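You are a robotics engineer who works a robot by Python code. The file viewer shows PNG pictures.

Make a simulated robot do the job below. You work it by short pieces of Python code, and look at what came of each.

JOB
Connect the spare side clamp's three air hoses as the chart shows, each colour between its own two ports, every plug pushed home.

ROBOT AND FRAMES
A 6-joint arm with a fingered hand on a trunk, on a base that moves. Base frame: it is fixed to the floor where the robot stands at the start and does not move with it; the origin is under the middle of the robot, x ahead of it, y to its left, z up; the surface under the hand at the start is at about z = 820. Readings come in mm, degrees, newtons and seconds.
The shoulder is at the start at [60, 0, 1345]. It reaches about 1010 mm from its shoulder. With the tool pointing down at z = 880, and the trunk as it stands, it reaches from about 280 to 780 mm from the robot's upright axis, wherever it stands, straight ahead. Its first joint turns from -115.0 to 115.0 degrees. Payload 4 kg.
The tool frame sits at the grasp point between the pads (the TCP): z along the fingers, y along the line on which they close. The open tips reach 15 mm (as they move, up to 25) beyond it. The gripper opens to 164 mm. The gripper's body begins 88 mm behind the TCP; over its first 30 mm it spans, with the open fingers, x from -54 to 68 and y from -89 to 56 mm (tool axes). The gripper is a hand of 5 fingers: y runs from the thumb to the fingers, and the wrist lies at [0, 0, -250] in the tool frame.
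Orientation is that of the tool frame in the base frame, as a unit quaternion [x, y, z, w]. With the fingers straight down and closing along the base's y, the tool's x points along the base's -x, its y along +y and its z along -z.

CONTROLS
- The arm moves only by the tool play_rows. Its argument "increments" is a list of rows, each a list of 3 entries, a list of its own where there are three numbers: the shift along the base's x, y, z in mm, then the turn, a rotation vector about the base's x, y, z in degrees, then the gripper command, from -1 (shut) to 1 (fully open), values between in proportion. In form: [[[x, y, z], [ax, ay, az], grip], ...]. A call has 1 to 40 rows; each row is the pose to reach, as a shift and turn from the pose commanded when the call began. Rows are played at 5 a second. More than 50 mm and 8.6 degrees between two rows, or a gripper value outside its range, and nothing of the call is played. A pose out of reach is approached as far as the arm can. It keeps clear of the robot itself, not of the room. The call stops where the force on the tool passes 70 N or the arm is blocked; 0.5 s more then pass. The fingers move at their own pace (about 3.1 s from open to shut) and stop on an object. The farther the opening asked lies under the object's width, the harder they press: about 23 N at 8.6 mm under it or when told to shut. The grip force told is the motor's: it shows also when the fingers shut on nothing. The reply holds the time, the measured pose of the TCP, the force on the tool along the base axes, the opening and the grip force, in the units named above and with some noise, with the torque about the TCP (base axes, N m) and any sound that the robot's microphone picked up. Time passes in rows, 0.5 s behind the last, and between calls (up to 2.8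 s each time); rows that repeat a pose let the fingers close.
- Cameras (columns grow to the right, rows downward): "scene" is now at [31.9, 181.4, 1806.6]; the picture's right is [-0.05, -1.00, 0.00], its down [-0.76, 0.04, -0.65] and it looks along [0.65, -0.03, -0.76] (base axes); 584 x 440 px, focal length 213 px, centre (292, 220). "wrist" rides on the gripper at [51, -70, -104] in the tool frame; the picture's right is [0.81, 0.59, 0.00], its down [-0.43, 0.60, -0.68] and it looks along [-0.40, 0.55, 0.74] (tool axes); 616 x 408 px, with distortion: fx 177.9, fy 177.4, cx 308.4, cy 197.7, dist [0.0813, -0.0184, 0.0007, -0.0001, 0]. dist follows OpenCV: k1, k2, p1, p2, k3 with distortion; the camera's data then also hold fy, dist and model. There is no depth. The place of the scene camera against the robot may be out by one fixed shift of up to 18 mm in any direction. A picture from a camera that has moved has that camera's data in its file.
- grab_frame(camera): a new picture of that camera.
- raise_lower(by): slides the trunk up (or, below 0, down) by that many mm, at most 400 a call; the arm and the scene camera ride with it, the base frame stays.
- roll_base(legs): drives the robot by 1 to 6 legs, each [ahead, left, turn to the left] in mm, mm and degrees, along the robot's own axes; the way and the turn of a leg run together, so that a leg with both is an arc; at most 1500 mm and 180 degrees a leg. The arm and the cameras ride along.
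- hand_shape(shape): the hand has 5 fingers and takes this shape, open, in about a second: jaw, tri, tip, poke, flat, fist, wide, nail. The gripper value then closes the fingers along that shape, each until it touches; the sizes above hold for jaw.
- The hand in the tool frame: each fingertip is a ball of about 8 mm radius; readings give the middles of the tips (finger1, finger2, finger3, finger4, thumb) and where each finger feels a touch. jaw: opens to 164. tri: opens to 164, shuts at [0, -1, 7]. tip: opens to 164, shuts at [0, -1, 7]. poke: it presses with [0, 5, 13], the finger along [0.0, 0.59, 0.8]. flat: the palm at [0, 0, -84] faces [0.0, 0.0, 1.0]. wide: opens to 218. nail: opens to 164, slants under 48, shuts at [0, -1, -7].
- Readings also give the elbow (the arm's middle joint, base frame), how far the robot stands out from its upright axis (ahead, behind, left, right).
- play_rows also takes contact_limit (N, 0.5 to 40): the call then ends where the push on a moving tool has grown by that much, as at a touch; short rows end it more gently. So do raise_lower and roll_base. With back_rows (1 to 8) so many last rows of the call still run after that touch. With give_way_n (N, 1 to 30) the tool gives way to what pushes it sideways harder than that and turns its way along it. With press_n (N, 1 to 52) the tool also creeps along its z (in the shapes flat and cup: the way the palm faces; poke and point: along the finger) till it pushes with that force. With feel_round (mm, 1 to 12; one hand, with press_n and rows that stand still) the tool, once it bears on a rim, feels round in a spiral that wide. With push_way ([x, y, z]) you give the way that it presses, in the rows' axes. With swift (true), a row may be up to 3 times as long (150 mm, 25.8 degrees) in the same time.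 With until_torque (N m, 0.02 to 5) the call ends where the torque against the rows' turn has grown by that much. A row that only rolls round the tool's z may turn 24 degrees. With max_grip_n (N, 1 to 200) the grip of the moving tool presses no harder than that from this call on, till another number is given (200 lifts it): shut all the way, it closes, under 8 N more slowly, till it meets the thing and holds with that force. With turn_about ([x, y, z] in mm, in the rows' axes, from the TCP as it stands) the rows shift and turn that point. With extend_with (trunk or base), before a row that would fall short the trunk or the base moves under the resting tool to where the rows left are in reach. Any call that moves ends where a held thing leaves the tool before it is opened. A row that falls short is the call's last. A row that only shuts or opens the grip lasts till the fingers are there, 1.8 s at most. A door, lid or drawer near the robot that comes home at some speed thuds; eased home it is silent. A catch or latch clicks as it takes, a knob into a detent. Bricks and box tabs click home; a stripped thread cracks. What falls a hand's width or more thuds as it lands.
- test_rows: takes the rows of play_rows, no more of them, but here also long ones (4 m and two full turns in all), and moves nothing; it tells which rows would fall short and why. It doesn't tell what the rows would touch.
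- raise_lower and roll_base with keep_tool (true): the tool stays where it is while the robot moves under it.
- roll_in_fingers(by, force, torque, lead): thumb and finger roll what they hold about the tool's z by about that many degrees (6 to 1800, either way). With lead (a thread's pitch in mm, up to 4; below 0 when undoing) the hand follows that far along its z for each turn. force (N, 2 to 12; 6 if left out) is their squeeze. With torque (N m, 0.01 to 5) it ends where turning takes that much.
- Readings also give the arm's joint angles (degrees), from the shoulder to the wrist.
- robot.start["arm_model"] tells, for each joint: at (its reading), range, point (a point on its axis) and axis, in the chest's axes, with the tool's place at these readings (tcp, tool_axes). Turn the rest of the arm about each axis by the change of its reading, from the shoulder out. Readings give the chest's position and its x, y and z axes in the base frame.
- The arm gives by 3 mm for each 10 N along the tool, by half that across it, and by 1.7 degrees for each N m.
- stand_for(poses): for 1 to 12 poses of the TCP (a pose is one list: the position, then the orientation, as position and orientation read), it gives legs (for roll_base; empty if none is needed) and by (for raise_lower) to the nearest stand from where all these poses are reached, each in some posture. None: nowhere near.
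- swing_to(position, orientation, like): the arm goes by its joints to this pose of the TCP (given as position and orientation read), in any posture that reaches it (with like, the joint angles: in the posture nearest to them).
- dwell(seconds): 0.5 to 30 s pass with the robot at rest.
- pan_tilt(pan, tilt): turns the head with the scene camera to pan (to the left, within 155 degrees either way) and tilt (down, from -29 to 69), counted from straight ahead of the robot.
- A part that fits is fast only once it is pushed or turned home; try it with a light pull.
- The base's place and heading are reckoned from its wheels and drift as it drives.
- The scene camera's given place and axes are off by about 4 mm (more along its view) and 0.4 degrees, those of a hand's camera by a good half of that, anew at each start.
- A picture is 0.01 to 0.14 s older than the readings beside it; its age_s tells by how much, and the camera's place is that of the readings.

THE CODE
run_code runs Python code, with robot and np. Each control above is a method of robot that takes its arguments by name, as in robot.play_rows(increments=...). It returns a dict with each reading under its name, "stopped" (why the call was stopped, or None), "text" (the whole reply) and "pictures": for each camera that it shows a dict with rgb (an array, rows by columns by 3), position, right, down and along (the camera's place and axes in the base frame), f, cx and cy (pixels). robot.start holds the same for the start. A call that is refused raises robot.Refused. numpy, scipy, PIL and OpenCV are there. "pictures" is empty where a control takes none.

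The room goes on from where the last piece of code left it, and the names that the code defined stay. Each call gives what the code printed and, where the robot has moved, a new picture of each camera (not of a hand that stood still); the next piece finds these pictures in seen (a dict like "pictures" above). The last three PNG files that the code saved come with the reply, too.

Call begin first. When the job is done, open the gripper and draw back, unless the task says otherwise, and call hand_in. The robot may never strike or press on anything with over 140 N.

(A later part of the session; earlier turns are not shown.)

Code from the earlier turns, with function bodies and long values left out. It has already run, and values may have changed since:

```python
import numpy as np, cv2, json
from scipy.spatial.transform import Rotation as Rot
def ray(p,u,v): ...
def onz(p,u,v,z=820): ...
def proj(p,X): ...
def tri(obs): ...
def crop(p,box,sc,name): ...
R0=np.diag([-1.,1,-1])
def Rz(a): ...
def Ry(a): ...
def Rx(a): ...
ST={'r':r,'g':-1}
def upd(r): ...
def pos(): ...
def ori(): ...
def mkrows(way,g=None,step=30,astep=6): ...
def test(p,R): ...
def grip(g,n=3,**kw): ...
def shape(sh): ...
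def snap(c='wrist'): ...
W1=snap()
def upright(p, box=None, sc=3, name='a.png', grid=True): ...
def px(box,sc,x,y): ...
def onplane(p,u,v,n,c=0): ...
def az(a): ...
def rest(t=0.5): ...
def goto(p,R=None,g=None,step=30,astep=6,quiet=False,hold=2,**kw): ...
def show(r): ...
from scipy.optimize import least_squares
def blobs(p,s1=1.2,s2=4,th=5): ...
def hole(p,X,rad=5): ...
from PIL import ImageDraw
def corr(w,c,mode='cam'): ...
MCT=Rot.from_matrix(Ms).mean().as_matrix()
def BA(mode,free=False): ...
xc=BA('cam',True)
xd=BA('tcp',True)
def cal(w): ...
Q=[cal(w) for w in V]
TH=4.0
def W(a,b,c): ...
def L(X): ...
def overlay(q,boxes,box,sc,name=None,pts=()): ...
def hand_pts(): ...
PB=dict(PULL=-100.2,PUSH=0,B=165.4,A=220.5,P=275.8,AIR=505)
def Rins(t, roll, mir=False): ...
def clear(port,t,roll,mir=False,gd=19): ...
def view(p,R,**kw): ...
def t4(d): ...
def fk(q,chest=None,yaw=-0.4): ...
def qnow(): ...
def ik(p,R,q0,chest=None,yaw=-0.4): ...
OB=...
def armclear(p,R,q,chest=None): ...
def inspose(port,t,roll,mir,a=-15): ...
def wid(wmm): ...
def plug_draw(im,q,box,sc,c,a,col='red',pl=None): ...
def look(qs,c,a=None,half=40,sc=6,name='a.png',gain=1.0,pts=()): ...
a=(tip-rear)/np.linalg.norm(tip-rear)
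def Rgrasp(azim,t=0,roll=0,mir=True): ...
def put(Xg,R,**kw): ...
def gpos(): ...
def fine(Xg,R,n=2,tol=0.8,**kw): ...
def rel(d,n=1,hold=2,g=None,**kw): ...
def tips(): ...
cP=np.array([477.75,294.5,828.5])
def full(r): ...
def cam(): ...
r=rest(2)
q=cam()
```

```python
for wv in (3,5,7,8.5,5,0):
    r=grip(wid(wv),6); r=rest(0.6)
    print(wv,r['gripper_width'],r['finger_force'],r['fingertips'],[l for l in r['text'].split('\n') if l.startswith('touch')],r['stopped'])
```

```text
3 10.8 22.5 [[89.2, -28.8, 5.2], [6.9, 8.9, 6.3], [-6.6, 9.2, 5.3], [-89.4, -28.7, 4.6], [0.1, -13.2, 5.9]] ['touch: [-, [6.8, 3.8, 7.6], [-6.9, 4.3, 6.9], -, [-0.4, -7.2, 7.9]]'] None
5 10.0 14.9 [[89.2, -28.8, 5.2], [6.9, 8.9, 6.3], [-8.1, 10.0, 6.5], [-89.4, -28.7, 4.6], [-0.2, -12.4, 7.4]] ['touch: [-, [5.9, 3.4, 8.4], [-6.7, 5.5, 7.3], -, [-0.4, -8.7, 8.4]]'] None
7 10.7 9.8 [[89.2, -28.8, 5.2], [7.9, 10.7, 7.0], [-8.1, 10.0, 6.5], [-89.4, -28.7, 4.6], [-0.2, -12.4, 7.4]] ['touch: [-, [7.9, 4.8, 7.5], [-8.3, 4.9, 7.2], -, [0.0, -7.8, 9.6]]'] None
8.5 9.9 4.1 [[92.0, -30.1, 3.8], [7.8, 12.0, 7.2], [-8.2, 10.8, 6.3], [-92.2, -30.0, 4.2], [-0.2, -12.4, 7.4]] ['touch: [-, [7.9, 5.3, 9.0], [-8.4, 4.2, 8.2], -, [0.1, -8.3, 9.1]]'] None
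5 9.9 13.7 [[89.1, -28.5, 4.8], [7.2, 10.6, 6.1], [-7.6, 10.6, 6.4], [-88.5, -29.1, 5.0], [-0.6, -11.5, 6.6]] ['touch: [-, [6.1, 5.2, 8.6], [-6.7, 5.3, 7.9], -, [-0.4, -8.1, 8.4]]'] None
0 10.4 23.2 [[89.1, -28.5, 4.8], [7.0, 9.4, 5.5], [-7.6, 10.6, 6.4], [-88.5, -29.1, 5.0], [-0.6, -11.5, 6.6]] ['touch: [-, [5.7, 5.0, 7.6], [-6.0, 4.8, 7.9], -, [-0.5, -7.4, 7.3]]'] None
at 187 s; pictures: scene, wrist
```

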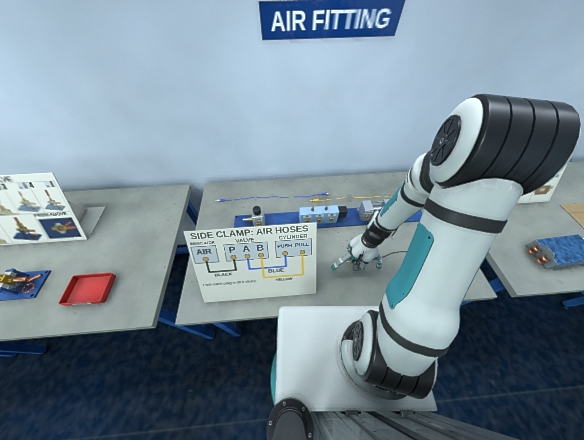

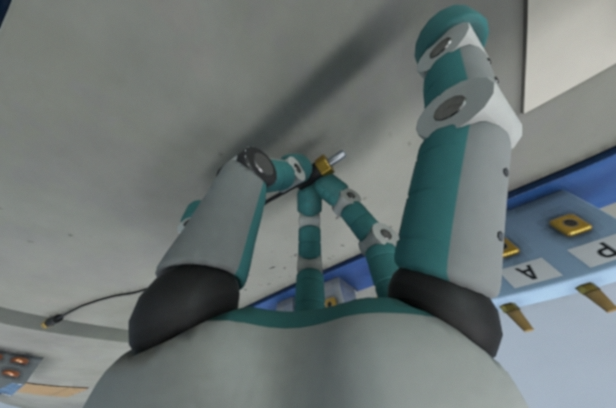

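```python
def hand_pts(spare=[(50,-90,11),(71.5,-44,10),(83,-12.5,9),(93,3.5,8.5)]):
    P=[]
    for nm,a,ch in [('f2',54,0),('f3',126,0),('th',-90,0),('f1',-18,1),('f4',198,1)]:
        c=[(48,-90,11),(49,-41,10),(31,-13,9),(15,5,8.5)] if not ch else spare
        c=np.array(c,float)
        for i in range(3):
            for s_ in np.linspace(0,1,12):
                r_,z_,rad=c[i]*(1-s_)+c[i+1]*s_
                P.append((r_*np.cos(np.radians(a)),r_*np.sin(np.radians(a)),z_,rad,['f1','f2','f3','f4','th'].index(nm)))
    P.append((51,-70,-110,22,5))
    return np.array(P)
HP=hand_pts()
G=np.array([0,-1.5,8.5])
def clear(port,t,roll,mir=True,gd=19,aa=(-14,-7,0)):
    R=Rins(t,roll,mir); out=np.full(6,99.)
    for a in aa:
        X=(HP[:,:3]-G)@R.T+[a-gd,PB[port],0]
        for lo,hi in OB:
            d=np.linalg.norm(np.maximum(np.maximum(np.array(lo)-X,X-np.array(hi)),0),axis=1)-HP[:,3]
            for k in range(6): out[k]=min(out[k],d[HP[:,4]==k].min())
    return out
def inspose(port,t,roll,mir=True,a=-14):
    R=Rz(TH)@Rins(t,roll,mir); return W(a-19,PB[port],0)-R@G,R
for t in (5,10,13,16,19):
    o=[]
    for ro in (-70,-60,-50,-40,-30,-20,-10):
        fc=clear('AIR',t,ro); p,R=inspose('AIR',t,ro); ch=[100,291,1300]
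        q,e=ik(p,R,[-20,40,100,-30,30,130],ch)
        o.append('%d: f1 %.0f f2 %.0f oth %.0f arm %.0f%s;'%(ro,fc[0],fc[1],fc[2:].min(),armclear(p,R,q,ch),'!' if e>2 else ''))
    print('AIR',t,' '.join(o))
for port in ['P','A','B','PUSH','PULL']:
    for t in (22,26,30,34):
        print(port,t,' '.join('%d:%.0f(%d)'%(ro,clear(port,t,ro).min(),clear(port,t,ro).argmin()) for ro in (-20,-10,0,10,20,25,30,35,40,50)))
```

```text
AIR 5 -70: f1 -10 f2 -2 oth -2 arm -39!; -60: f1 -10 f2 -1 oth 11 arm -27!; -50: f1 -9 f2 -1 oth 13 arm -6!; -40: f1 -9 f2 -1 oth 16 arm 18; -30: f1 -5 f2 -1 oth 20 arm 37; -20: f1 -4 f2 -2 oth 20 arm 50; -10: f1 -5 f2 -2 oth 20 arm 55;
AIR 10 -70: f1 -10 f2 1 oth 0 arm -38!; -60: f1 -10 f2 2 oth 7 arm -41!; -50: f1 -9 f2 3 oth 8 arm -20; -40: f1 -8 f2 3 oth 10 arm 3; -30: f1 -3 f2 2 oth 13 arm 20; -20: f1 -1 f2 2 oth 16 arm 29; -10: f1 -4 f2 1 oth 20 arm 33;
AIR 13 -70: f1 -10 f2 4 oth 1 arm -40!; -60: f1 -10 f2 4 oth 4 arm -39!; -50: f1 -9 f2 4 oth 5 arm -26; -40: f1 -7 f2 5 oth 6 arm -6; -30: f1 -2 f2 4 oth 9 arm 9; -20: f1 1 f2 4 oth 12 arm 16; -10: f1 -4 f2 4 oth 16 arm 20;
AIR 16 -70: f1 -10 f2 6 oth 2 arm -40!; -60: f1 -9 f2 6 oth 2 arm -38!; -50: f1 -9 f2 6 oth 2 arm -35; -40: f1 -5 f2 6 oth 3 arm -17; -30: f1 -0 f2 6 oth 5 arm -3; -20: f1 2 f2 6 oth 8 arm 3; -10: f1 -3 f2 6 oth 11 arm 7;
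AIR 19 -70: f1 -10 f2 8 oth 2 arm -39!; -60: f1 -9 f2 8 oth -0 arm -39!; -50: f1 -9 f2 8 oth -1 arm -37; -40: f1 -4 f2 8 oth -0 arm -28; -30: f1 2 f2 8 oth 1 arm -14; -20: f1 4 f2 8 oth 4 arm -11; -10: f1 -2 f2 8 oth 7 arm -6!;
P 22 -20:-1(3) -10:-5(0) 0:-9(0) 10:-6(0) 20:-3(0) 25:-2(0) 30:-1(0) 35:-7(0) 40:-10(0) 50:-10(0)
P 26 -20:-6(3) -10:-4(0) 0:-4(0) 10:-0(0) 20:2(0) 25:3(0) 30:-1(0) 35:-6(0) 40:-9(0) 50:-9(0)
P 30 -20:-9(3) -10:-8(3) 0:-4(3) 10:1(3) 20:7(3) 25:6(0) 30:0(0) 35:-5(0) 40:-9(0) 50:-9(0)
P 34 -20:-9(3) -10:-9(3) 0:-8(3) 10:-4(3) 20:2(3) 25:6(3) 30:1(0) 35:-5(0) 40:-9(0) 50:-9(0)
A 22 -20:-9(0) -10:-10(0) 0:-10(0) 10:-6(0) 20:-3(0) 25:-2(0) 30:-1(0) 35:-7(0) 40:-10(0) 50:-9(0)
A 26 -20:-9(0) -10:-10(0) 0:-9(0) 10:-5(0) 20:2(0) 25:3(0) 30:-1(0) 35:-6(0) 40:-9(0) 50:-9(0)
A 30 -20:-9(0) -10:-9(0) 0:-9(0) 10:-5(0) 20:4(0) 25:5(0) 30:-0(0) 35:-6(0) 40:-9(0) 50:-9(0)
A 34 -20:-9(3) -10:-8(0) 0:-9(0) 10:-5(0) 20:5(3) 25:6(0) 30:1(0) 35:-5(0) 40:-9(0) 50:-9(0)
B 22 -20:-9(0) -10:-10(0) 0:-10(0) 10:-6(0) 20:-3(0) 25:-2(0) 30:-1(0) 35:-1(0) 40:-1(0) 50:-2(0)
B 26 -20:-9(0) -10:-10(0) 0:-9(0) 10:-5(0) 20:2(0) 25:3(0) 30:4(0) 35:4(0) 40:3(0) 50:1(0)
B 30 -20:-9(0) -10:-9(0) 0:-9(0) 10:-5(0) 20:4(0) 25:8(0) 30:8(0) 35:8(0) 40:7(0) 50:5(0)
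B 34 -20:-9(3) -10:-8(0) 0:-9(0) 10:-4(0) 20:6(0) 25:11(0) 30:13(0) 35:12(0) 40:11(0) 50:8(0)
PUSH 22 -20:5(3) -10:4(0) 0:-2(0) 10:-7(0) 20:-4(0) 25:-3(0) 30:-2(0) 35:-2(0) 40:-2(0) 50:-3(0)
PUSH 26 -20:-0(3) -10:3(3) 0:-1(0) 10:-1(0) 20:1(0) 25:2(0) 30:3(0) 35:3(0) 40:2(0) 50:0(0)
PUSH 30 -20:-5(3) -10:-3(3) 0:2(3) 10:4(0) 20:6(0) 25:7(0) 30:7(0) 35:7(0) 40:6(0) 50:4(0)
PUSH 34 -20:-9(3) -10:-8(3) 0:-4(3) 10:2(3) 20:8(3) 25:12(0) 30:12(0) 35:11(0) 40:10(0) 50:7(0)
PULL 22 -20:-9(0) -10:-9(0) 0:-7(0) 10:-7(0) 20:-4(0) 25:-3(0) 30:-2(0) 35:-2(0) 40:-2(0) 50:-3(0)
PULL 26 -20:-9(0) -10:-7(0) 0:-1(0) 10:-1(0) 20:1(0) 25:2(0) 30:3(0) 35:3(0) 40:2(0) 50:0(0)
PULL 30 -20:-8(0) -10:-3(3) 0:2(3) 10:4(0) 20:6(0) 25:7(0) 30:7(0) 35:7(0) 40:6(0) 50:4(0)
PULL 34 -20:-9(3) -10:-8(3) 0:-4(3) 10:2(3) 20:8(3) 25:12(0) 30:12(0) 35:11(0) 40:10(0) 50:7(0)
at 187 s; pictures: none, as the robot has not moved
```

```python
upright(Q[4],(255,125,415,225),8,'a.png')
upright(Q[6],(230,160,360,245),9,'b.png')
upright(Q[5],(170,110,350,260),6,'c.png')
```

```text
at 187 s; pictures: a.png, b.png, c.png
```

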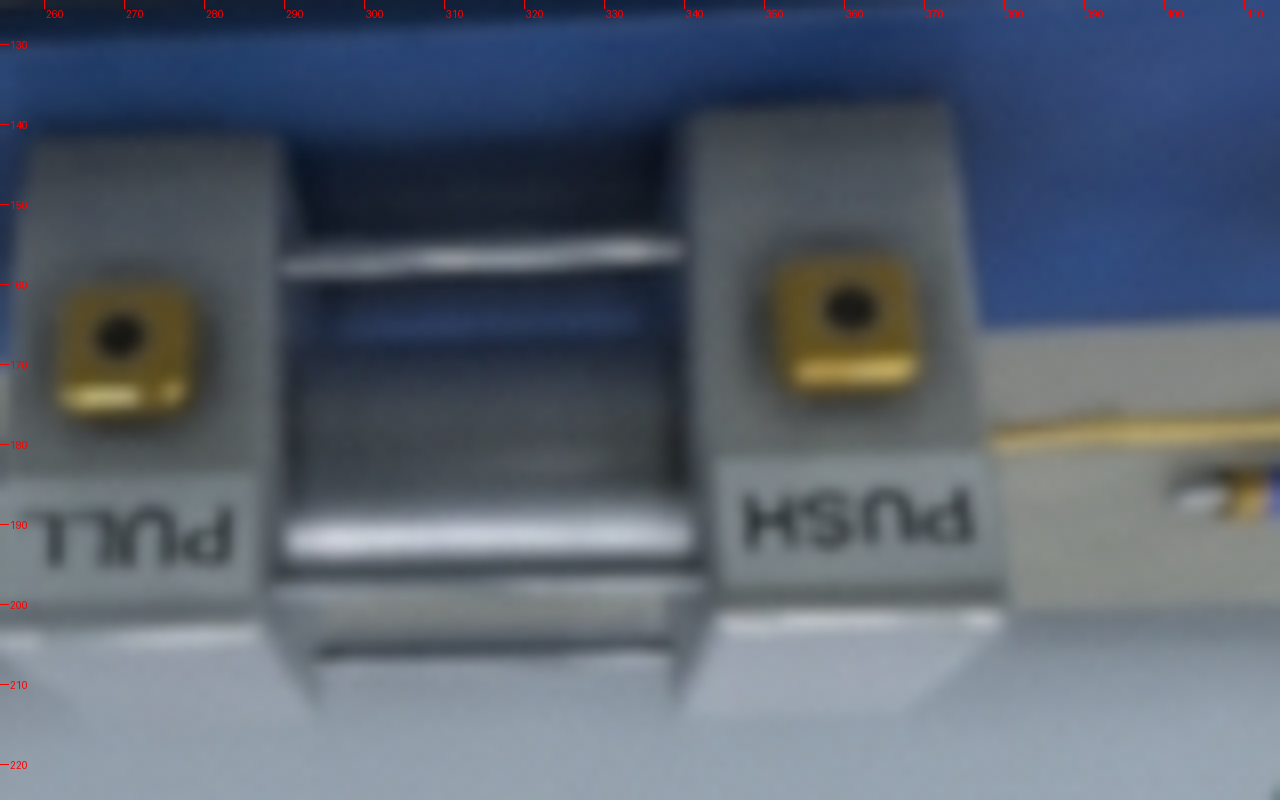

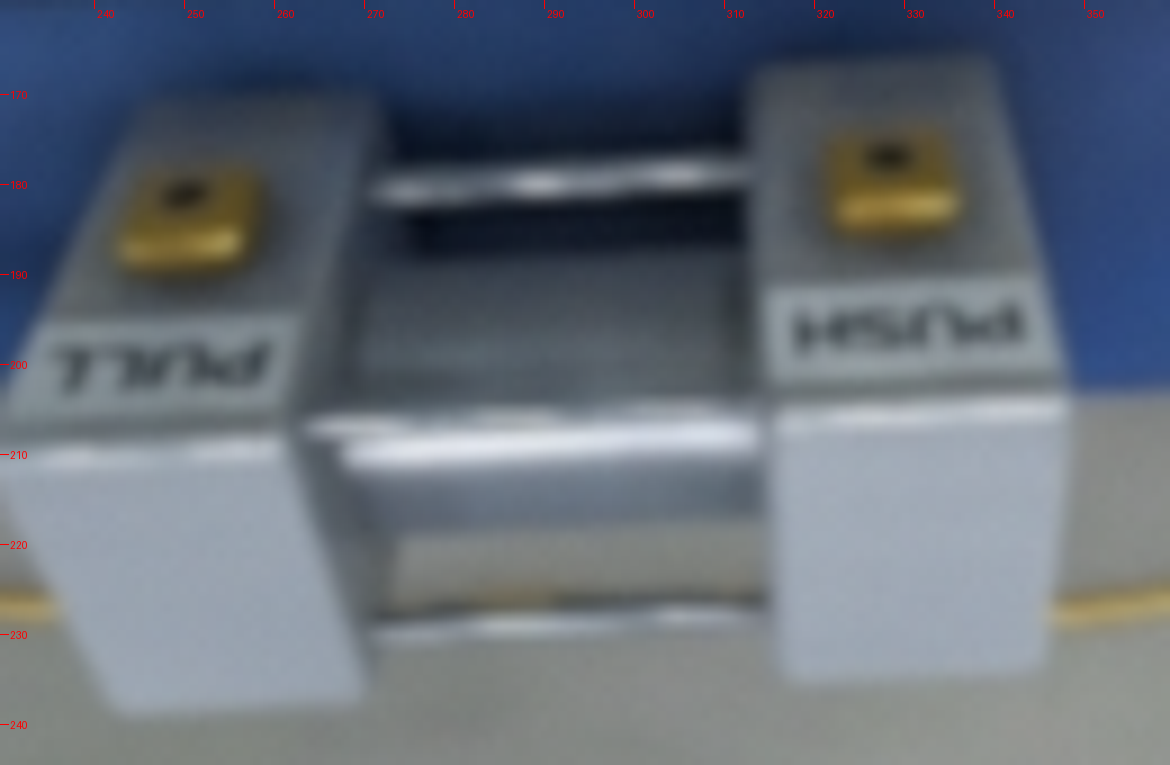

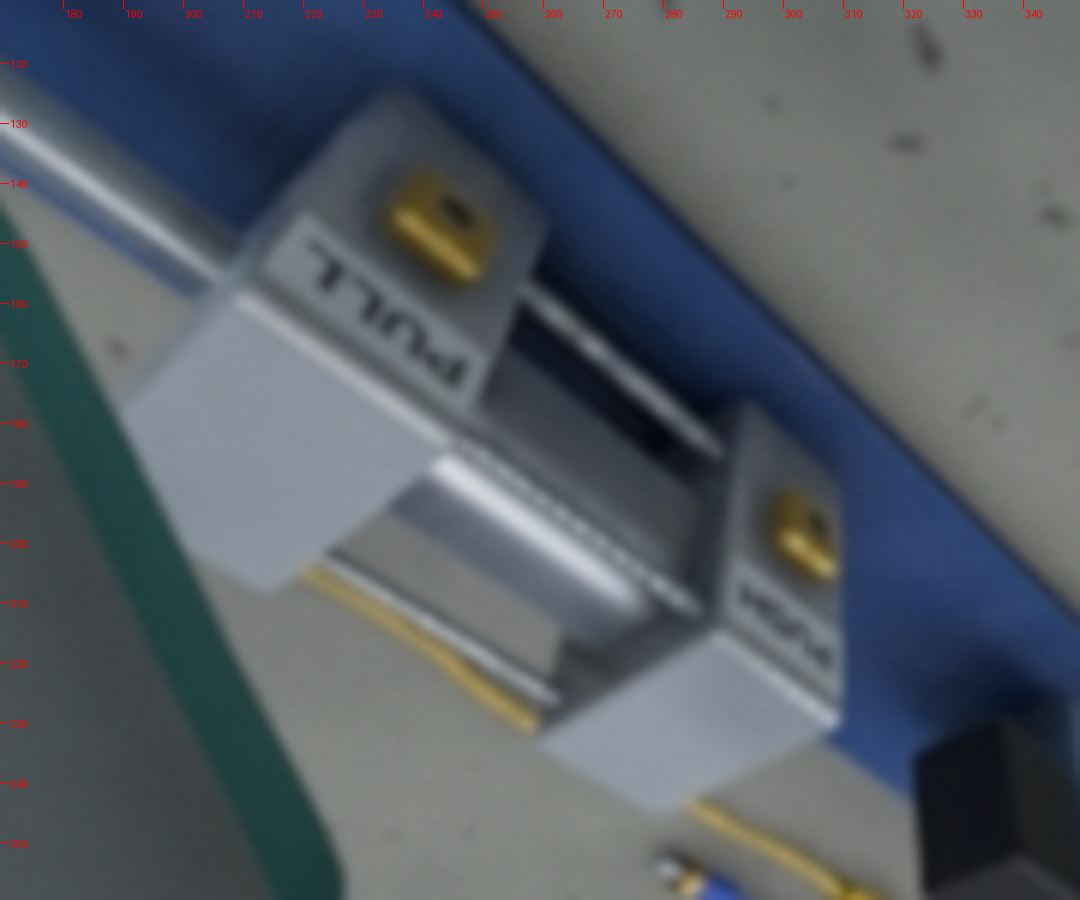

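```python
def tri2(obs):
    A=np.zeros((2,2));b=np.zeros(2)
    for q,u,v in obs:
        o,d=ray(q,u,v); o=L(o)[[0,2]]; d=(Rz(TH).T@d)[[0,2]]; d/=np.linalg.norm(d); M=np.eye(2)-np.outer(d,d);A+=M;b+=M@o
    return np.linalg.solve(A,b)
def o3(a,b,c=None): return [(Q[4],*px((255,125),8,*a)),(Q[6],*px((230,160),9,*b))]+([(Q[5],*px((170,110),6,*c))] if c else [])
print('upper front',tri2(o3((490,583),(540,416),(600,552))),'upper rear',tri2(o3((490,657),(540,618),(440,625))),'lower front',tri2(o3((490,255),(540,180),(620,368))),'barrel',tri2(o3((490,460),(540,391))))
print('block top front',tri2(o3((860,615),(920,403),(775,680))),'top rear',tri2(o3((800,712),(920,677),(600,775))),'bottom',tri2(o3((820,108),(870,58),(790,440))), 'brass top front',tri2(o3((855,366),(895,203),(810,553))))
def clr(Xl,R,OBs=None):
    X=(HP[:,:3]-G)@R.T+Xl; out=np.full(6,99.)
    for lo,hi in OBs or OB:
        d=np.linalg.norm(np.maximum(np.maximum(np.array(lo)-X,X-np.array(hi)),0),axis=1)-HP[:,3]
        for k in range(6): out[k]=min(out[k],d[HP[:,4]==k].min())
    return out
for tt in (15,20,25,30):
    for ro in (0,15):
        R=Rins(tt,ro,True); a_=R@np.array([np.cos(np.radians(5)),0,np.sin(np.radians(5))])
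        print(tt,ro,clr(np.array([15,-50,25])-a_*26,R))
```

```text
upper front [16.63 32.47] upper rear [58.35 32.73] lower front [ 14.22 -18.87] barrel [36.26  5.56]
block top front [10.04 40.25] top rear [63.02 42.23] bottom [  7.82 -37.23] brass top front [2.34 7.39]
15 0 [ 0.85  1.15 23.53 43.92 15.01 86.15]
15 15 [ 9.27 -1.76 23.53 51.74 15.01 99.  ]
20 0 [ 5.07  2.01 23.1  34.22 14.81 85.71]
20 15 [13.76  0.22 23.1  42.37 14.81 99.  ]
25 0 [ 9.73  2.98 22.4  24.76 14.41 85.4 ]
25 15 [18.39  2.   22.4  33.23 14.41 98.77]
30 0 [14.23  4.11 21.45 15.62 13.81 85.23]
30 15 [22.85  3.53 21.45 24.4  13.81 98.38]
at 187 s; pictures: none, as the robot has not moved
```

```python
M2=MCT@Rot.from_rotvec(np.radians((xd[3:6]+xc[3:6])/2)).as_matrix()
CT=dict(position=np.array([51,-70,-104.6])+(xd[:3]+xc[:3])/2,right=M2[:,0],down=M2[:,1],along=M2[:,2],f=177.9,fy=177.4,cx=308.4,cy=197.7,dist=W1['dist'])
print(CT['position'])
def avgsnap(n=4):
    ws=[snap() for i in range(n)]; w=ws[-1]; w['rgb']=np.mean([x['rgb'] for x in ws],0).round().astype(np.uint8); w['tcp']=pos()
    return cal(w)
def touches(n=6):
    T=[]
    for i in range(n):
        r=rest(0.5); t=r.get('touch')
        if t is not None and all(t[k] is not None and len(t[k])==3 for k in (1,2,4)): T.append([t[1],t[2],t[4]])
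    return np.mean(T,0) if T else None
def pdir(t,yaw): return Rz(yaw)@np.array([np.cos(np.radians(t)),0,np.sin(np.radians(t))])
def tlook(q,c,t,yaw,name='a.png',box=(280,130,370,205),sc=12,gain=1.3,pts=()):
    T=dict(CT); T['rgb']=(255*(q['rgb']/255.)**(1/gain)).astype(np.uint8)
    im=upright(T,box,sc,None); plug_draw(im,T,np.array(box),sc,np.array(c,float),pdir(t,yaw))
    for X in pts:
        x,y=(proj(q,X)[0]-box[:2]+.5)*sc; ImageDraw.Draw(im).ellipse([x-3,y-3,x+3,y+3],fill='lime')
    im.save(name)
print(ST['r'].get('touch'))
print(touches())
q=avgsnap(); tlook(q,[0,-1.5,8.5],4,0)
```

```text
[  48.5   -67.79 -103.79]
[None, [5.7, 5.0, 7.6], [-6.0, 4.8, 7.9], None, [-0.5, -7.4, 7.3]]
[[ 7.05  4.92  8.82]
 [-6.95  5.    8.03]
 [-0.13 -8.03  8.38]]
at 190 s; pictures: scene, wrist, a.png
```

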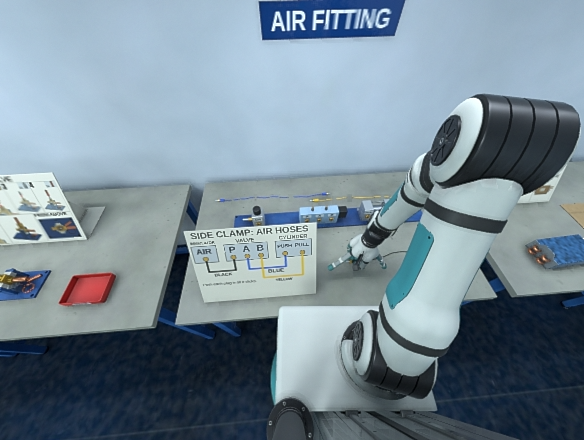

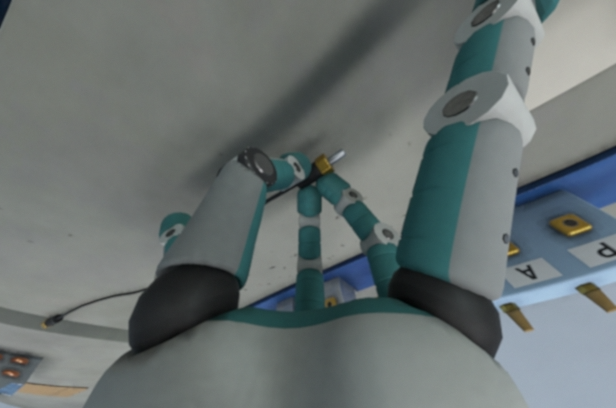

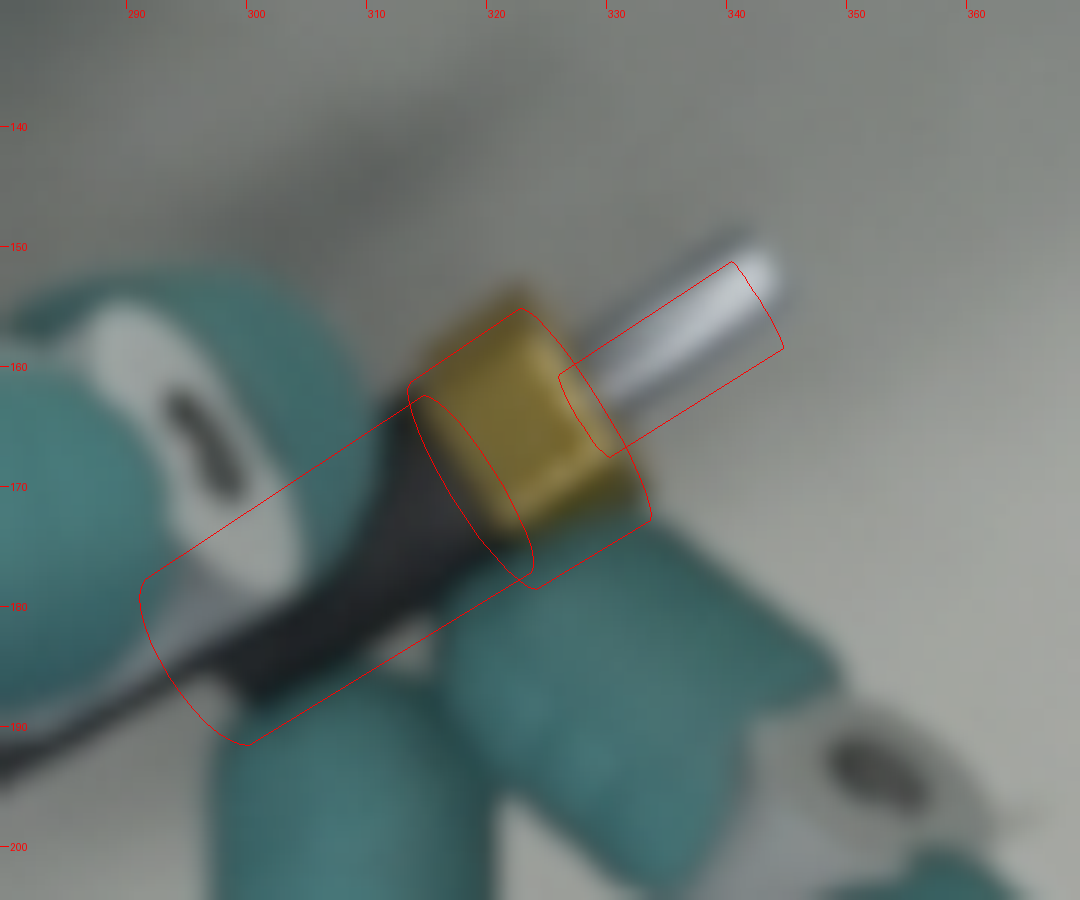

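```python
for i in range(6):
    r=rest(1.5); print(r['time'],r['gripper_width'],r['finger_force'],r['fingertips'],r['touch'])
r=rel([0,-10,20],n=3); print(r['fingertips'],r['finger_force'])
for i in range(3):
    r=rest(1.5); print(r['time'],r['gripper_width'],r['finger_force'],r['fingertips'],r['touch'])
```

```text
191.6 9.1 5.1 [[107.9, -35.5, -6.1], [7.5, 9.8, 7.8], [-8.2, 11.6, 6.9], [-104.3, -34.0, -4.6], [0.2, -11.9, 6.6]] [None, [6.6, 4.7, 10.3], [-8.6, 4.8, 8.2], None, [-0.1, -7.3, 8.7]]
193.1 9.8 4.9 [[107.9, -35.5, -6.1], [6.6, 10.6, 7.4], [-8.2, 11.6, 6.9], [-104.3, -34.0, -4.6], [0.5, -12.1, 6.1]] [None, [6.1, 5.0, 8.6], [-7.4, 5.5, 8.3], None, [-0.3, -7.3, 9.1]]
194.6 10.5 5.0 [[107.9, -35.5, -6.1], [6.6, 10.6, 7.4], [-8.2, 11.6, 6.9], [-104.3, -34.0, -4.6], [0.2, -12.7, 6.2]] [None, [5.9, 4.6, 8.8], [-6.5, 5.1, 8.6], None, [-0.4, -6.9, 9.1]]
196.1 10.1 5.1 [[107.9, -35.5, -6.1], [6.6, 10.6, 7.4], [-8.2, 11.6, 6.9], [-104.3, -34.0, -4.6], [0.2, -12.7, 6.2]] [None, [5.8, 4.9, 9.3], [-6.9, 4.2, 9.0], None, [-0.8, -7.0, 8.9]]
197.6 10.1 5.0 [[107.9, -35.5, -6.1], [6.6, 10.6, 7.4], [-8.2, 11.6, 6.9], [-104.3, -34.0, -4.6], [0.2, -12.7, 6.2]] [None, [5.6, 5.0, 8.4], [-7.3, 5.3, 8.8], None, [-0.1, -6.4, 9.0]]
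199.1 10.5 4.8 [[107.9, -35.5, -6.1], [7.6, 9.7, 5.9], [-5.9, 10.4, 5.5], [-104.3, -34.0, -4.6], [0.2, -12.7, 6.2]] [None, [6.1, 5.6, 9.9], [-5.5, 4.7, 8.6], None, [-0.2, -7.4, 9.2]]
t 200.3 pos [487.8, 212.6, 892.0] F [-0.26, 0.32, 0.14] T [-0.01, 0.0, -0.02] w 10.4 gf 5.4 q [16.9, 21.9, 0.0, 138.3, 13.8, 22.1, -33.4] STOP None
   >> touch: [-, [5.9, 4.8, 9.4], [-6.2, 4.6, 8.8], -, [0.6, -8.2, 8.4]]
[[107.9, -35.5, -6.1], [7.6, 9.7, 5.9], [-5.9, 10.4, 5.5], [-104.3, -34.0, -4.6], [-0.7, -13.0, 7.1]] 5.4
201.8 10.4 5.2 [[107.9, -35.5, -6.1], [7.6, 9.7, 5.9], [-5.9, 10.4, 5.5], [-104.3, -34.0, -4.6], [-0.7, -13.0, 7.1]] [None, [5.5, 5.0, 9.7], [-7.1, 5.3, 8.9], None, [-0.3, -8.1, 8.3]]
203.3 8.8 5.6 [[107.9, -35.5, -6.1], [8.1, 9.9, 7.5], [-5.9, 10.4, 5.5], [-104.3, -34.0, -4.6], [-0.3, -12.2, 7.3]] [None, [6.0, 4.9, 8.3], [-7.0, 4.5, 8.7], None, [-0.1, -5.7, 10.2]]
204.8 8.8 5.4 [[107.9, -35.5, -6.1], [8.1, 9.9, 7.5], [-5.9, 10.4, 5.5], [-104.3, -34.0, -4.6], [-0.3, -12.2, 7.3]] [None, [6.3, 5.4, 8.9], [-6.5, 5.1, 9.3], None, [0.7, -6.9, 10.5]]
at 205 s; pictures: scene, wrist
```

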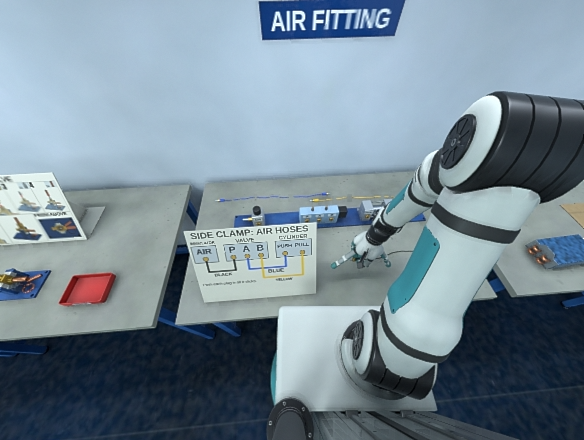

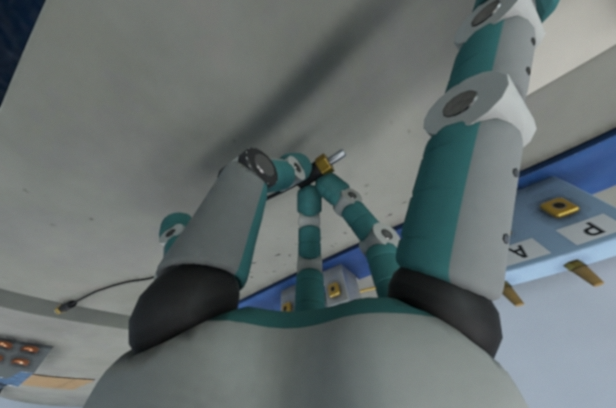

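```python
r=grip(-1,2,max_grip_n=6); print(r['finger_force'])
def fitplug(tip,rear=None,y0=-1.5,yaw=0,col=None,t0=10):
    def f(x):
        c=np.array([x[0],y0,x[1]]);a=pdir(x[2],yaw);r=list(proj(CT,c+31*a)[0]-tip)
        if rear is not None: r+=list((proj(CT,c-11*a)[0]-rear)*0.7)
        if col is not None: r+=list(proj(CT,c+15*a)[0]-col)
        return r+[(x[2]-t0)/40]
    o=least_squares(f,[0,9,t0]); c=np.array([o.x[0],y0,o.x[1]]); print('c',c,'t',o.x[2].round(1),'tip',c+31*pdir(o.x[2],yaw),'res',o.fun); return c,o.x[2]
q=avgsnap(); tlook(q,[0.5,-1.3,11],4,0)
```

```text
5.0
at 206 s; pictures: scene, wrist, a.png
```

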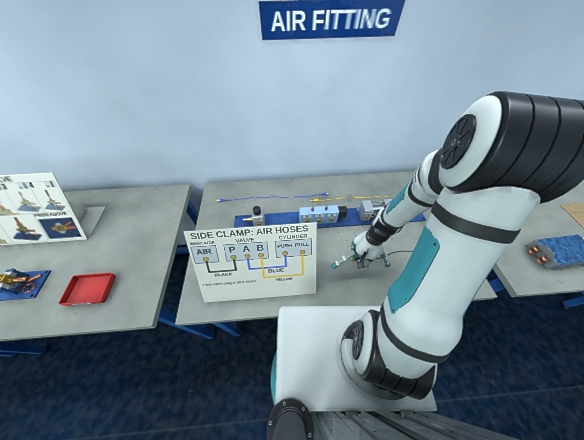

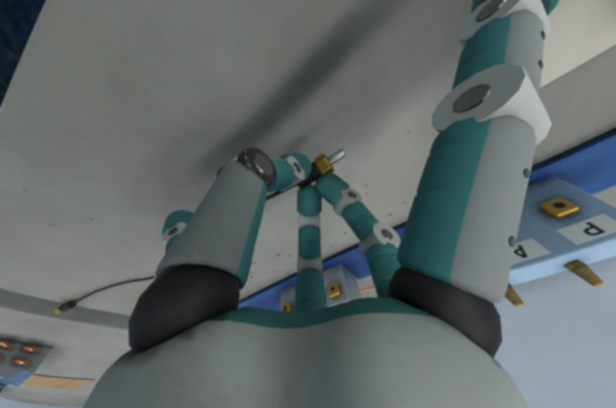

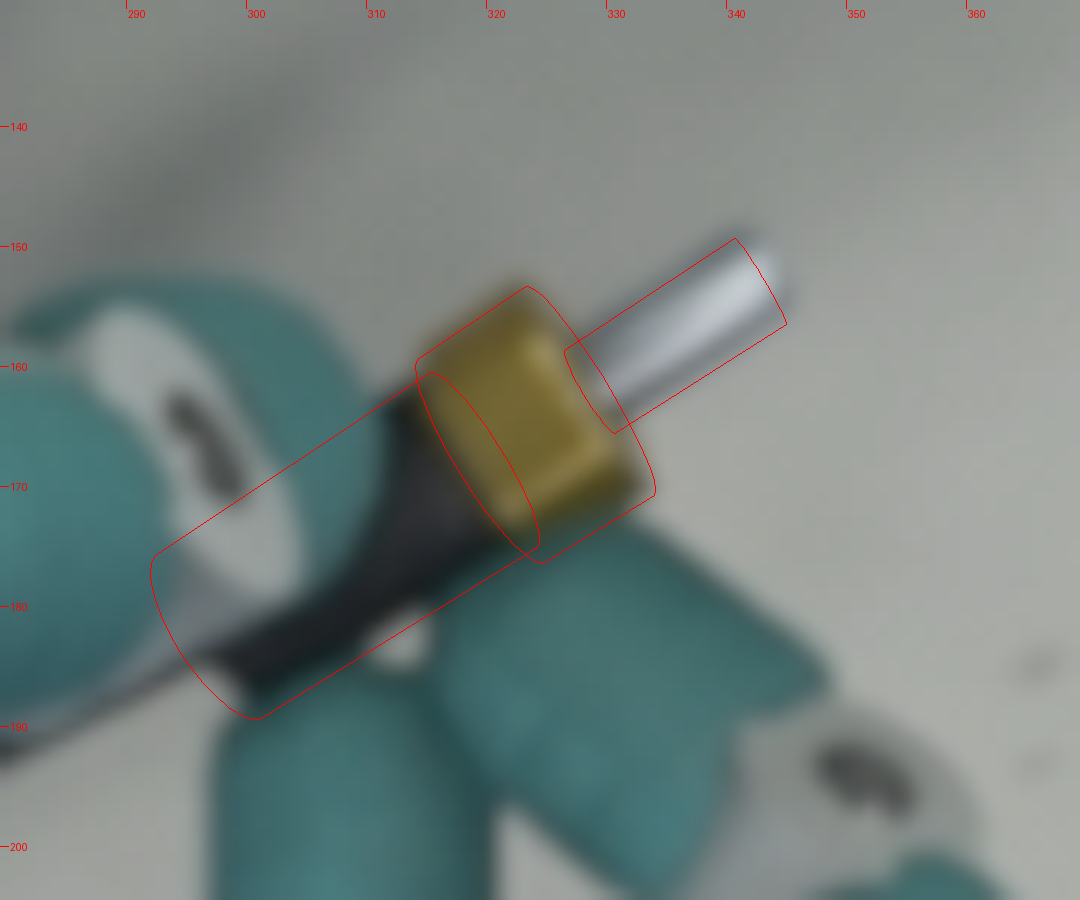

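```python
HP=hand_pts([(50,-90,11),(80,-49,10),(98,-20,9),(110,-4,8.5)])
OB2=[b for i,b in enumerate(OB) if i!=2]+[((22,-80,-16),(52,-20,26)),((55,-80,29),(61,-20,35))]
G=np.array([0,-1.5,7.5])
ROD=np.array([16,-56,32.5])
for t in (14,22,30):
    R=Rz(90)@Rins(t,0,True); Xl=ROD+[0,0,9]
    p=W(*Xl)-Rz(TH)@R@G
    print(t,clr(Xl,R,OB2),ik(p,Rz(TH)@R,qnow()))
Rr=Rz(TH+90)@Rins(14,0,True)
put([520,180,960],ori(),step=20)
put(W(*(ROD+[0,0,45])),Rr,step=20,astep=4)
fine(W(*(ROD+[0,0,28])),Rr)
q=avgsnap(2); tlook(q,[0.3,-1.3,11.8],5,0,box=(240,110,400,230),sc=7,pts=[W(16,b,32.5) for b in range(-80,-19,10)])
```

```text
14 [42.57 11.56  3.58 28.32 16.1  99.  ] (array([ 26.42,  49.26,  81.74,  14.28,  57.15, -39.44]), np.float64(1.6665552083273507e-13))
22 [51.21 12.62  1.27 27.27 15.76 99.  ] (array([ 29.04,  52.98,  76.6 ,  20.23,  64.47, -44.48]), np.float64(2.676847901115885e-13))
30 [60.74 13.57 -1.34 25.47 15.33 99.  ] (array([ 31.38,  57.37,  70.84,  25.18,  72.22, -47.92]), np.float64(4.0534030096685513e-13))
t 207.8 pos [519.4, 182.1, 967.0] F [-0.17, 0.11, -0.03] T [0.0, 0.0, 0.03] w 8.9 gf 4.9 q [19.9, 14.1, 0.0, 131.6, 8.4, 36.7, -30.4] STOP None
   >> touch: [-, [6.3, 5.0, 8.9], [-6.1, 6.6, 9.5], -, [0.2, -6.8, 9.0]]
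t 210.8 pos [712.4, 69.2, 953.0] F [-0.12, 0.09, 0.03] T [-0.03, -0.01, 0.0] w 9.3 gf 5.6 q [26.4, 45.3, 0.0, 82.7, 14.0, 59.7, -38.8] STOP None
   >> touch: [-, [5.5, 5.5, 9.0], [-6.3, 5.1, 7.6], -, [-0.2, -6.8, 9.1]]
fine err [-0.31 -0.41 -0.26] ang [ 0.3   0.18 -0.06]
at 213 s; pictures: scene, wrist, a.png
```

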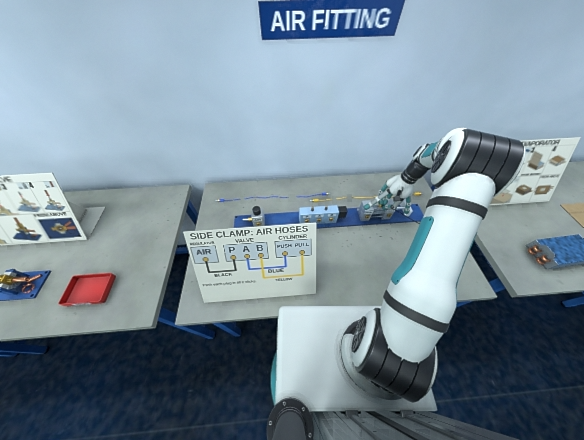

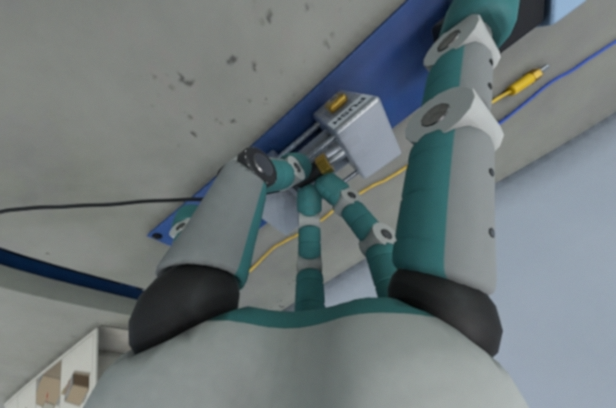

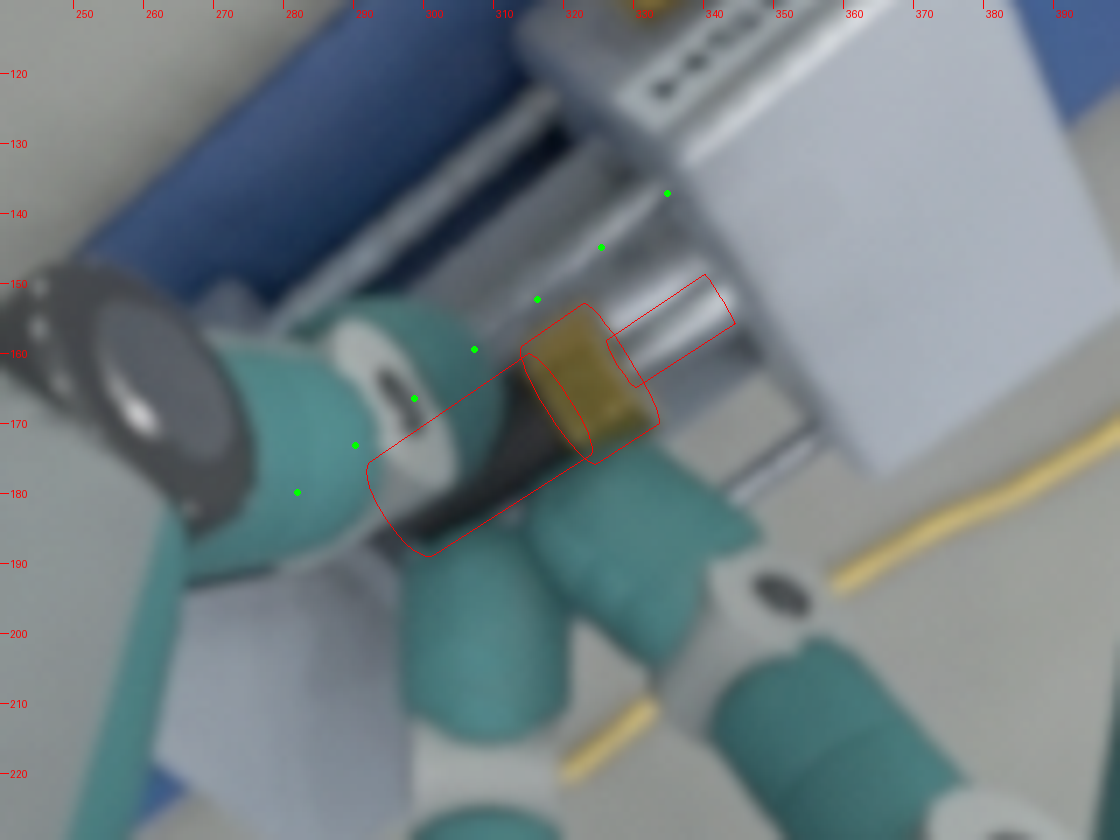

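```python
def st(r=None):
    r=r or ST['r']
    print('G local',L(gpos()),'F',Rz(TH).T@np.array(r.get('mean force',r['force'])),'T',r['torque'],'w',r['gripper_width'],'gf',r['finger_force'],'f1',r['fingertips'][0],'touch',r.get('touch'),'STOP',r['stopped'])
    for l in r['text'].split('\n'):
        if l.split(':')[0] not in ('time','position','orientation','force','mean force','torque','gripper_width','finger_force','shape','fingertips','joint angles','elbow',"joints allow a turn about the tool's z of",'trunk travel left (down, up)','robot x, y, heading','stands out','chest position','chest axes','head pan, tilt','touch') and not l.startswith('stopped'): print('   >>',l)
def lrel(d,n=1,hold=3,g=None,**kw):
    if g is not None: ST['g']=g
    d=Rz(TH)@np.array(d,float); rows=[[list(map(float,d*(i+1)/n)),[0,0,0],float(ST['g'])] for i in range(n)]
    r=upd(robot.play_rows(increments=rows+[rows[-1]]*hold,**kw)); st(r); return r
st()
lrel([0,0,-9],3)
for i in range(5):
    r=lrel([0,0,-1.5],2,hold=5)
    if abs(r['mean force'][2])>3: break
q=avgsnap(2); tlook(q,[0.3,-1.3,11.8],5,0)
```

```text
G local [ 15.66 -56.38  60.24] F [-0.27  0.03 -0.12] T [0.03, -0.01, 0.0] w 9.4 gf 5.4 f1 [99.9, -32.1, 0.4] touch [None, [6.2, 4.2, 8.9], [-5.6, 4.3, 8.5], None, [-0.3, -6.8, 8.5]] STOP None
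G local [ 16.05 -56.51  56.54] F [-0.22 -0.29  0.5 ] T [0.0, 0.0, 0.01] w 0.0 gf 0.1 f1 [107.7, -35.1, -6.7] touch None STOP stopped in row 3: the held thing left the tool; the commanded pose is now the measured one
G local [ 15.96 -57.91  56.64] F [ 0.06  0.06 -0.08] T [0.02, -0.01, -0.01] w 0.0 gf 5.7 f1 [94.3, -31.1, 2.9] touch None STOP None
   >> heard: thud, thud
G local [ 16.84 -55.36  55.34] F [ 0.04 -0.07  0.06] T [-0.01, 0.0, -0.04] w 0.0 gf 5.8 f1 [94.3, -31.1, 2.9] touch None STOP None
G local [ 16.19 -56.02  53.74] F [-0.16 -0.02 -0.17] T [0.03, -0.03, -0.01] w 0.0 gf 5.8 f1 [94.3, -31.1, 2.9] touch None STOP None
G local [ 16.94 -56.77  52.04] F [-0.06 -0.08 -0.04] T [0.0, -0.01, 0.01] w 0.0 gf 5.8 f1 [94.3, -31.1, 2.9] touch None STOP None
G local [ 16.83 -55.46  50.54] F [ 0.05  0.09 -0.19] T [-0.01, -0.01, 0.01] w 0.0 gf 5.9 f1 [94.3, -31.1, 2.9] touch None STOP None
at 222 s; pictures: scene, wrist, a.png
```

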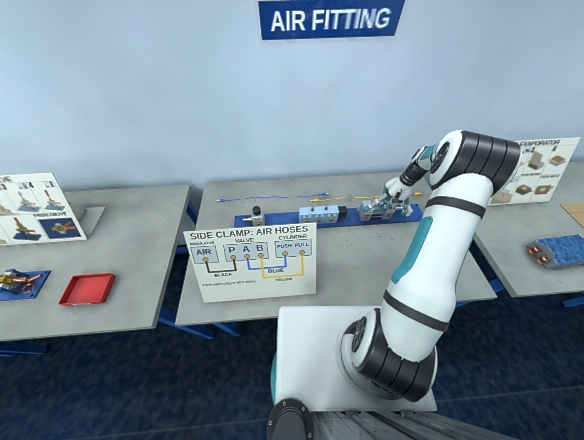

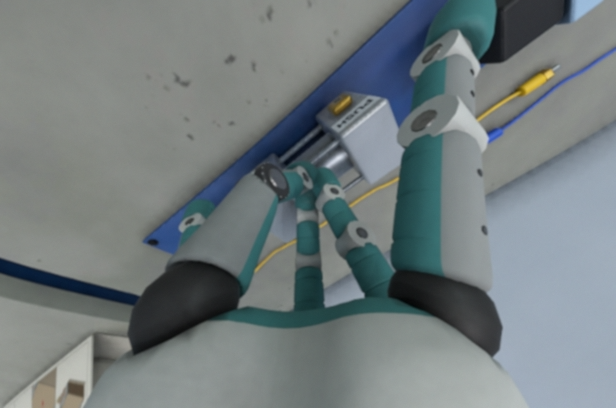

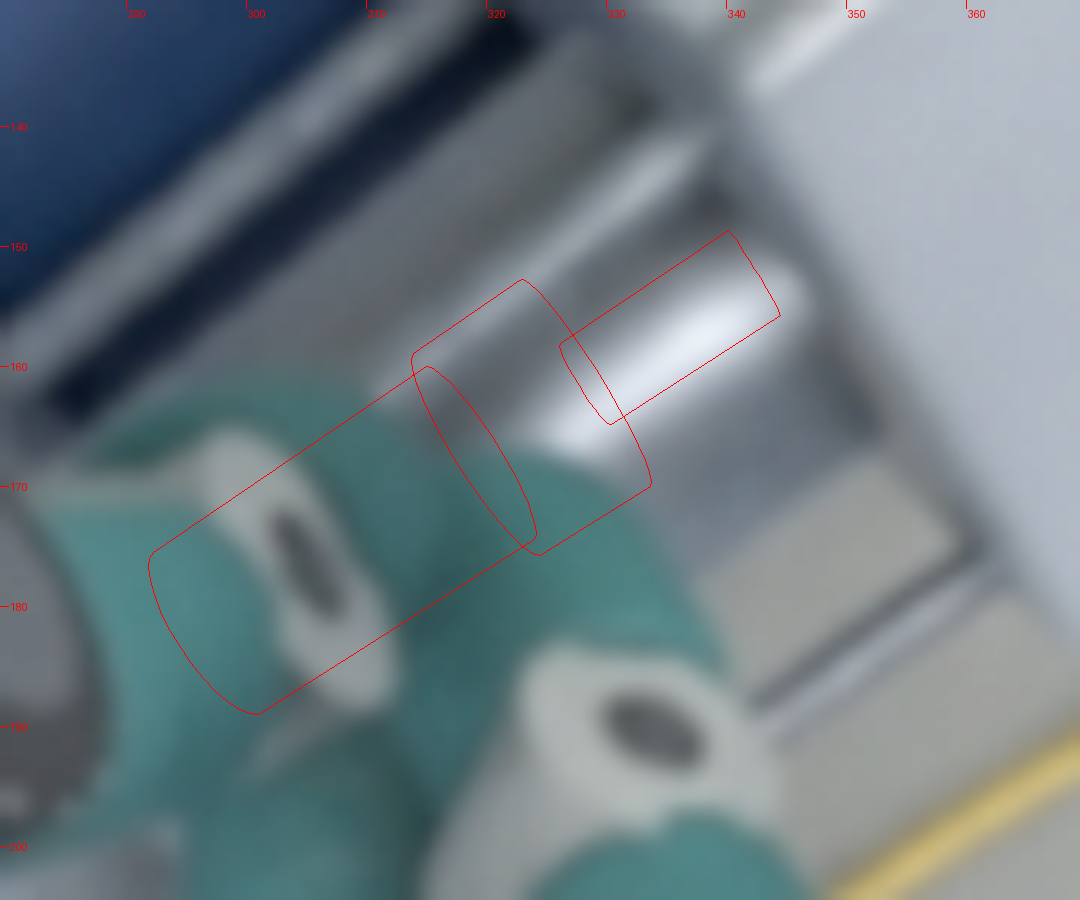

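```python
lrel([0,0,80],4)
goto([600,60,1100],Rz(-110)@R0,g=1)
shape('wide')
q1=view([520,-100,1080],Rz(-144)@R0)
upright(q1,None,2,'a.png')
Sb=snap('scene'); upright(Sb,(300,160,584,400),4,'b.png')
```

```text
G local [ 16.67 -57.76 130.04] F [-0.29 -0.13  0.56] T [0.02, 0.0, 0.01] w 0.0 gf 6.2 f1 [94.3, -31.1, 2.9] touch None STOP None
t 225.4 pos [599.6, 63.1, 1101.5] F [-0.03, -0.11, 0.03] T [-0.02, 0.02, 0.0] w 163.3 gf 0.2 q [27.0, 14.6, 0.0, 106.4, 0.0, 58.8, -7.4] STOP None
9 err [ 0.6 -1.1 -1.8] q [47.1, 21.8, 0.0, 100.1, 0.1, 58.2, 6.3] None
at 230 s; pictures: scene, wrist, a.png, b.png
```

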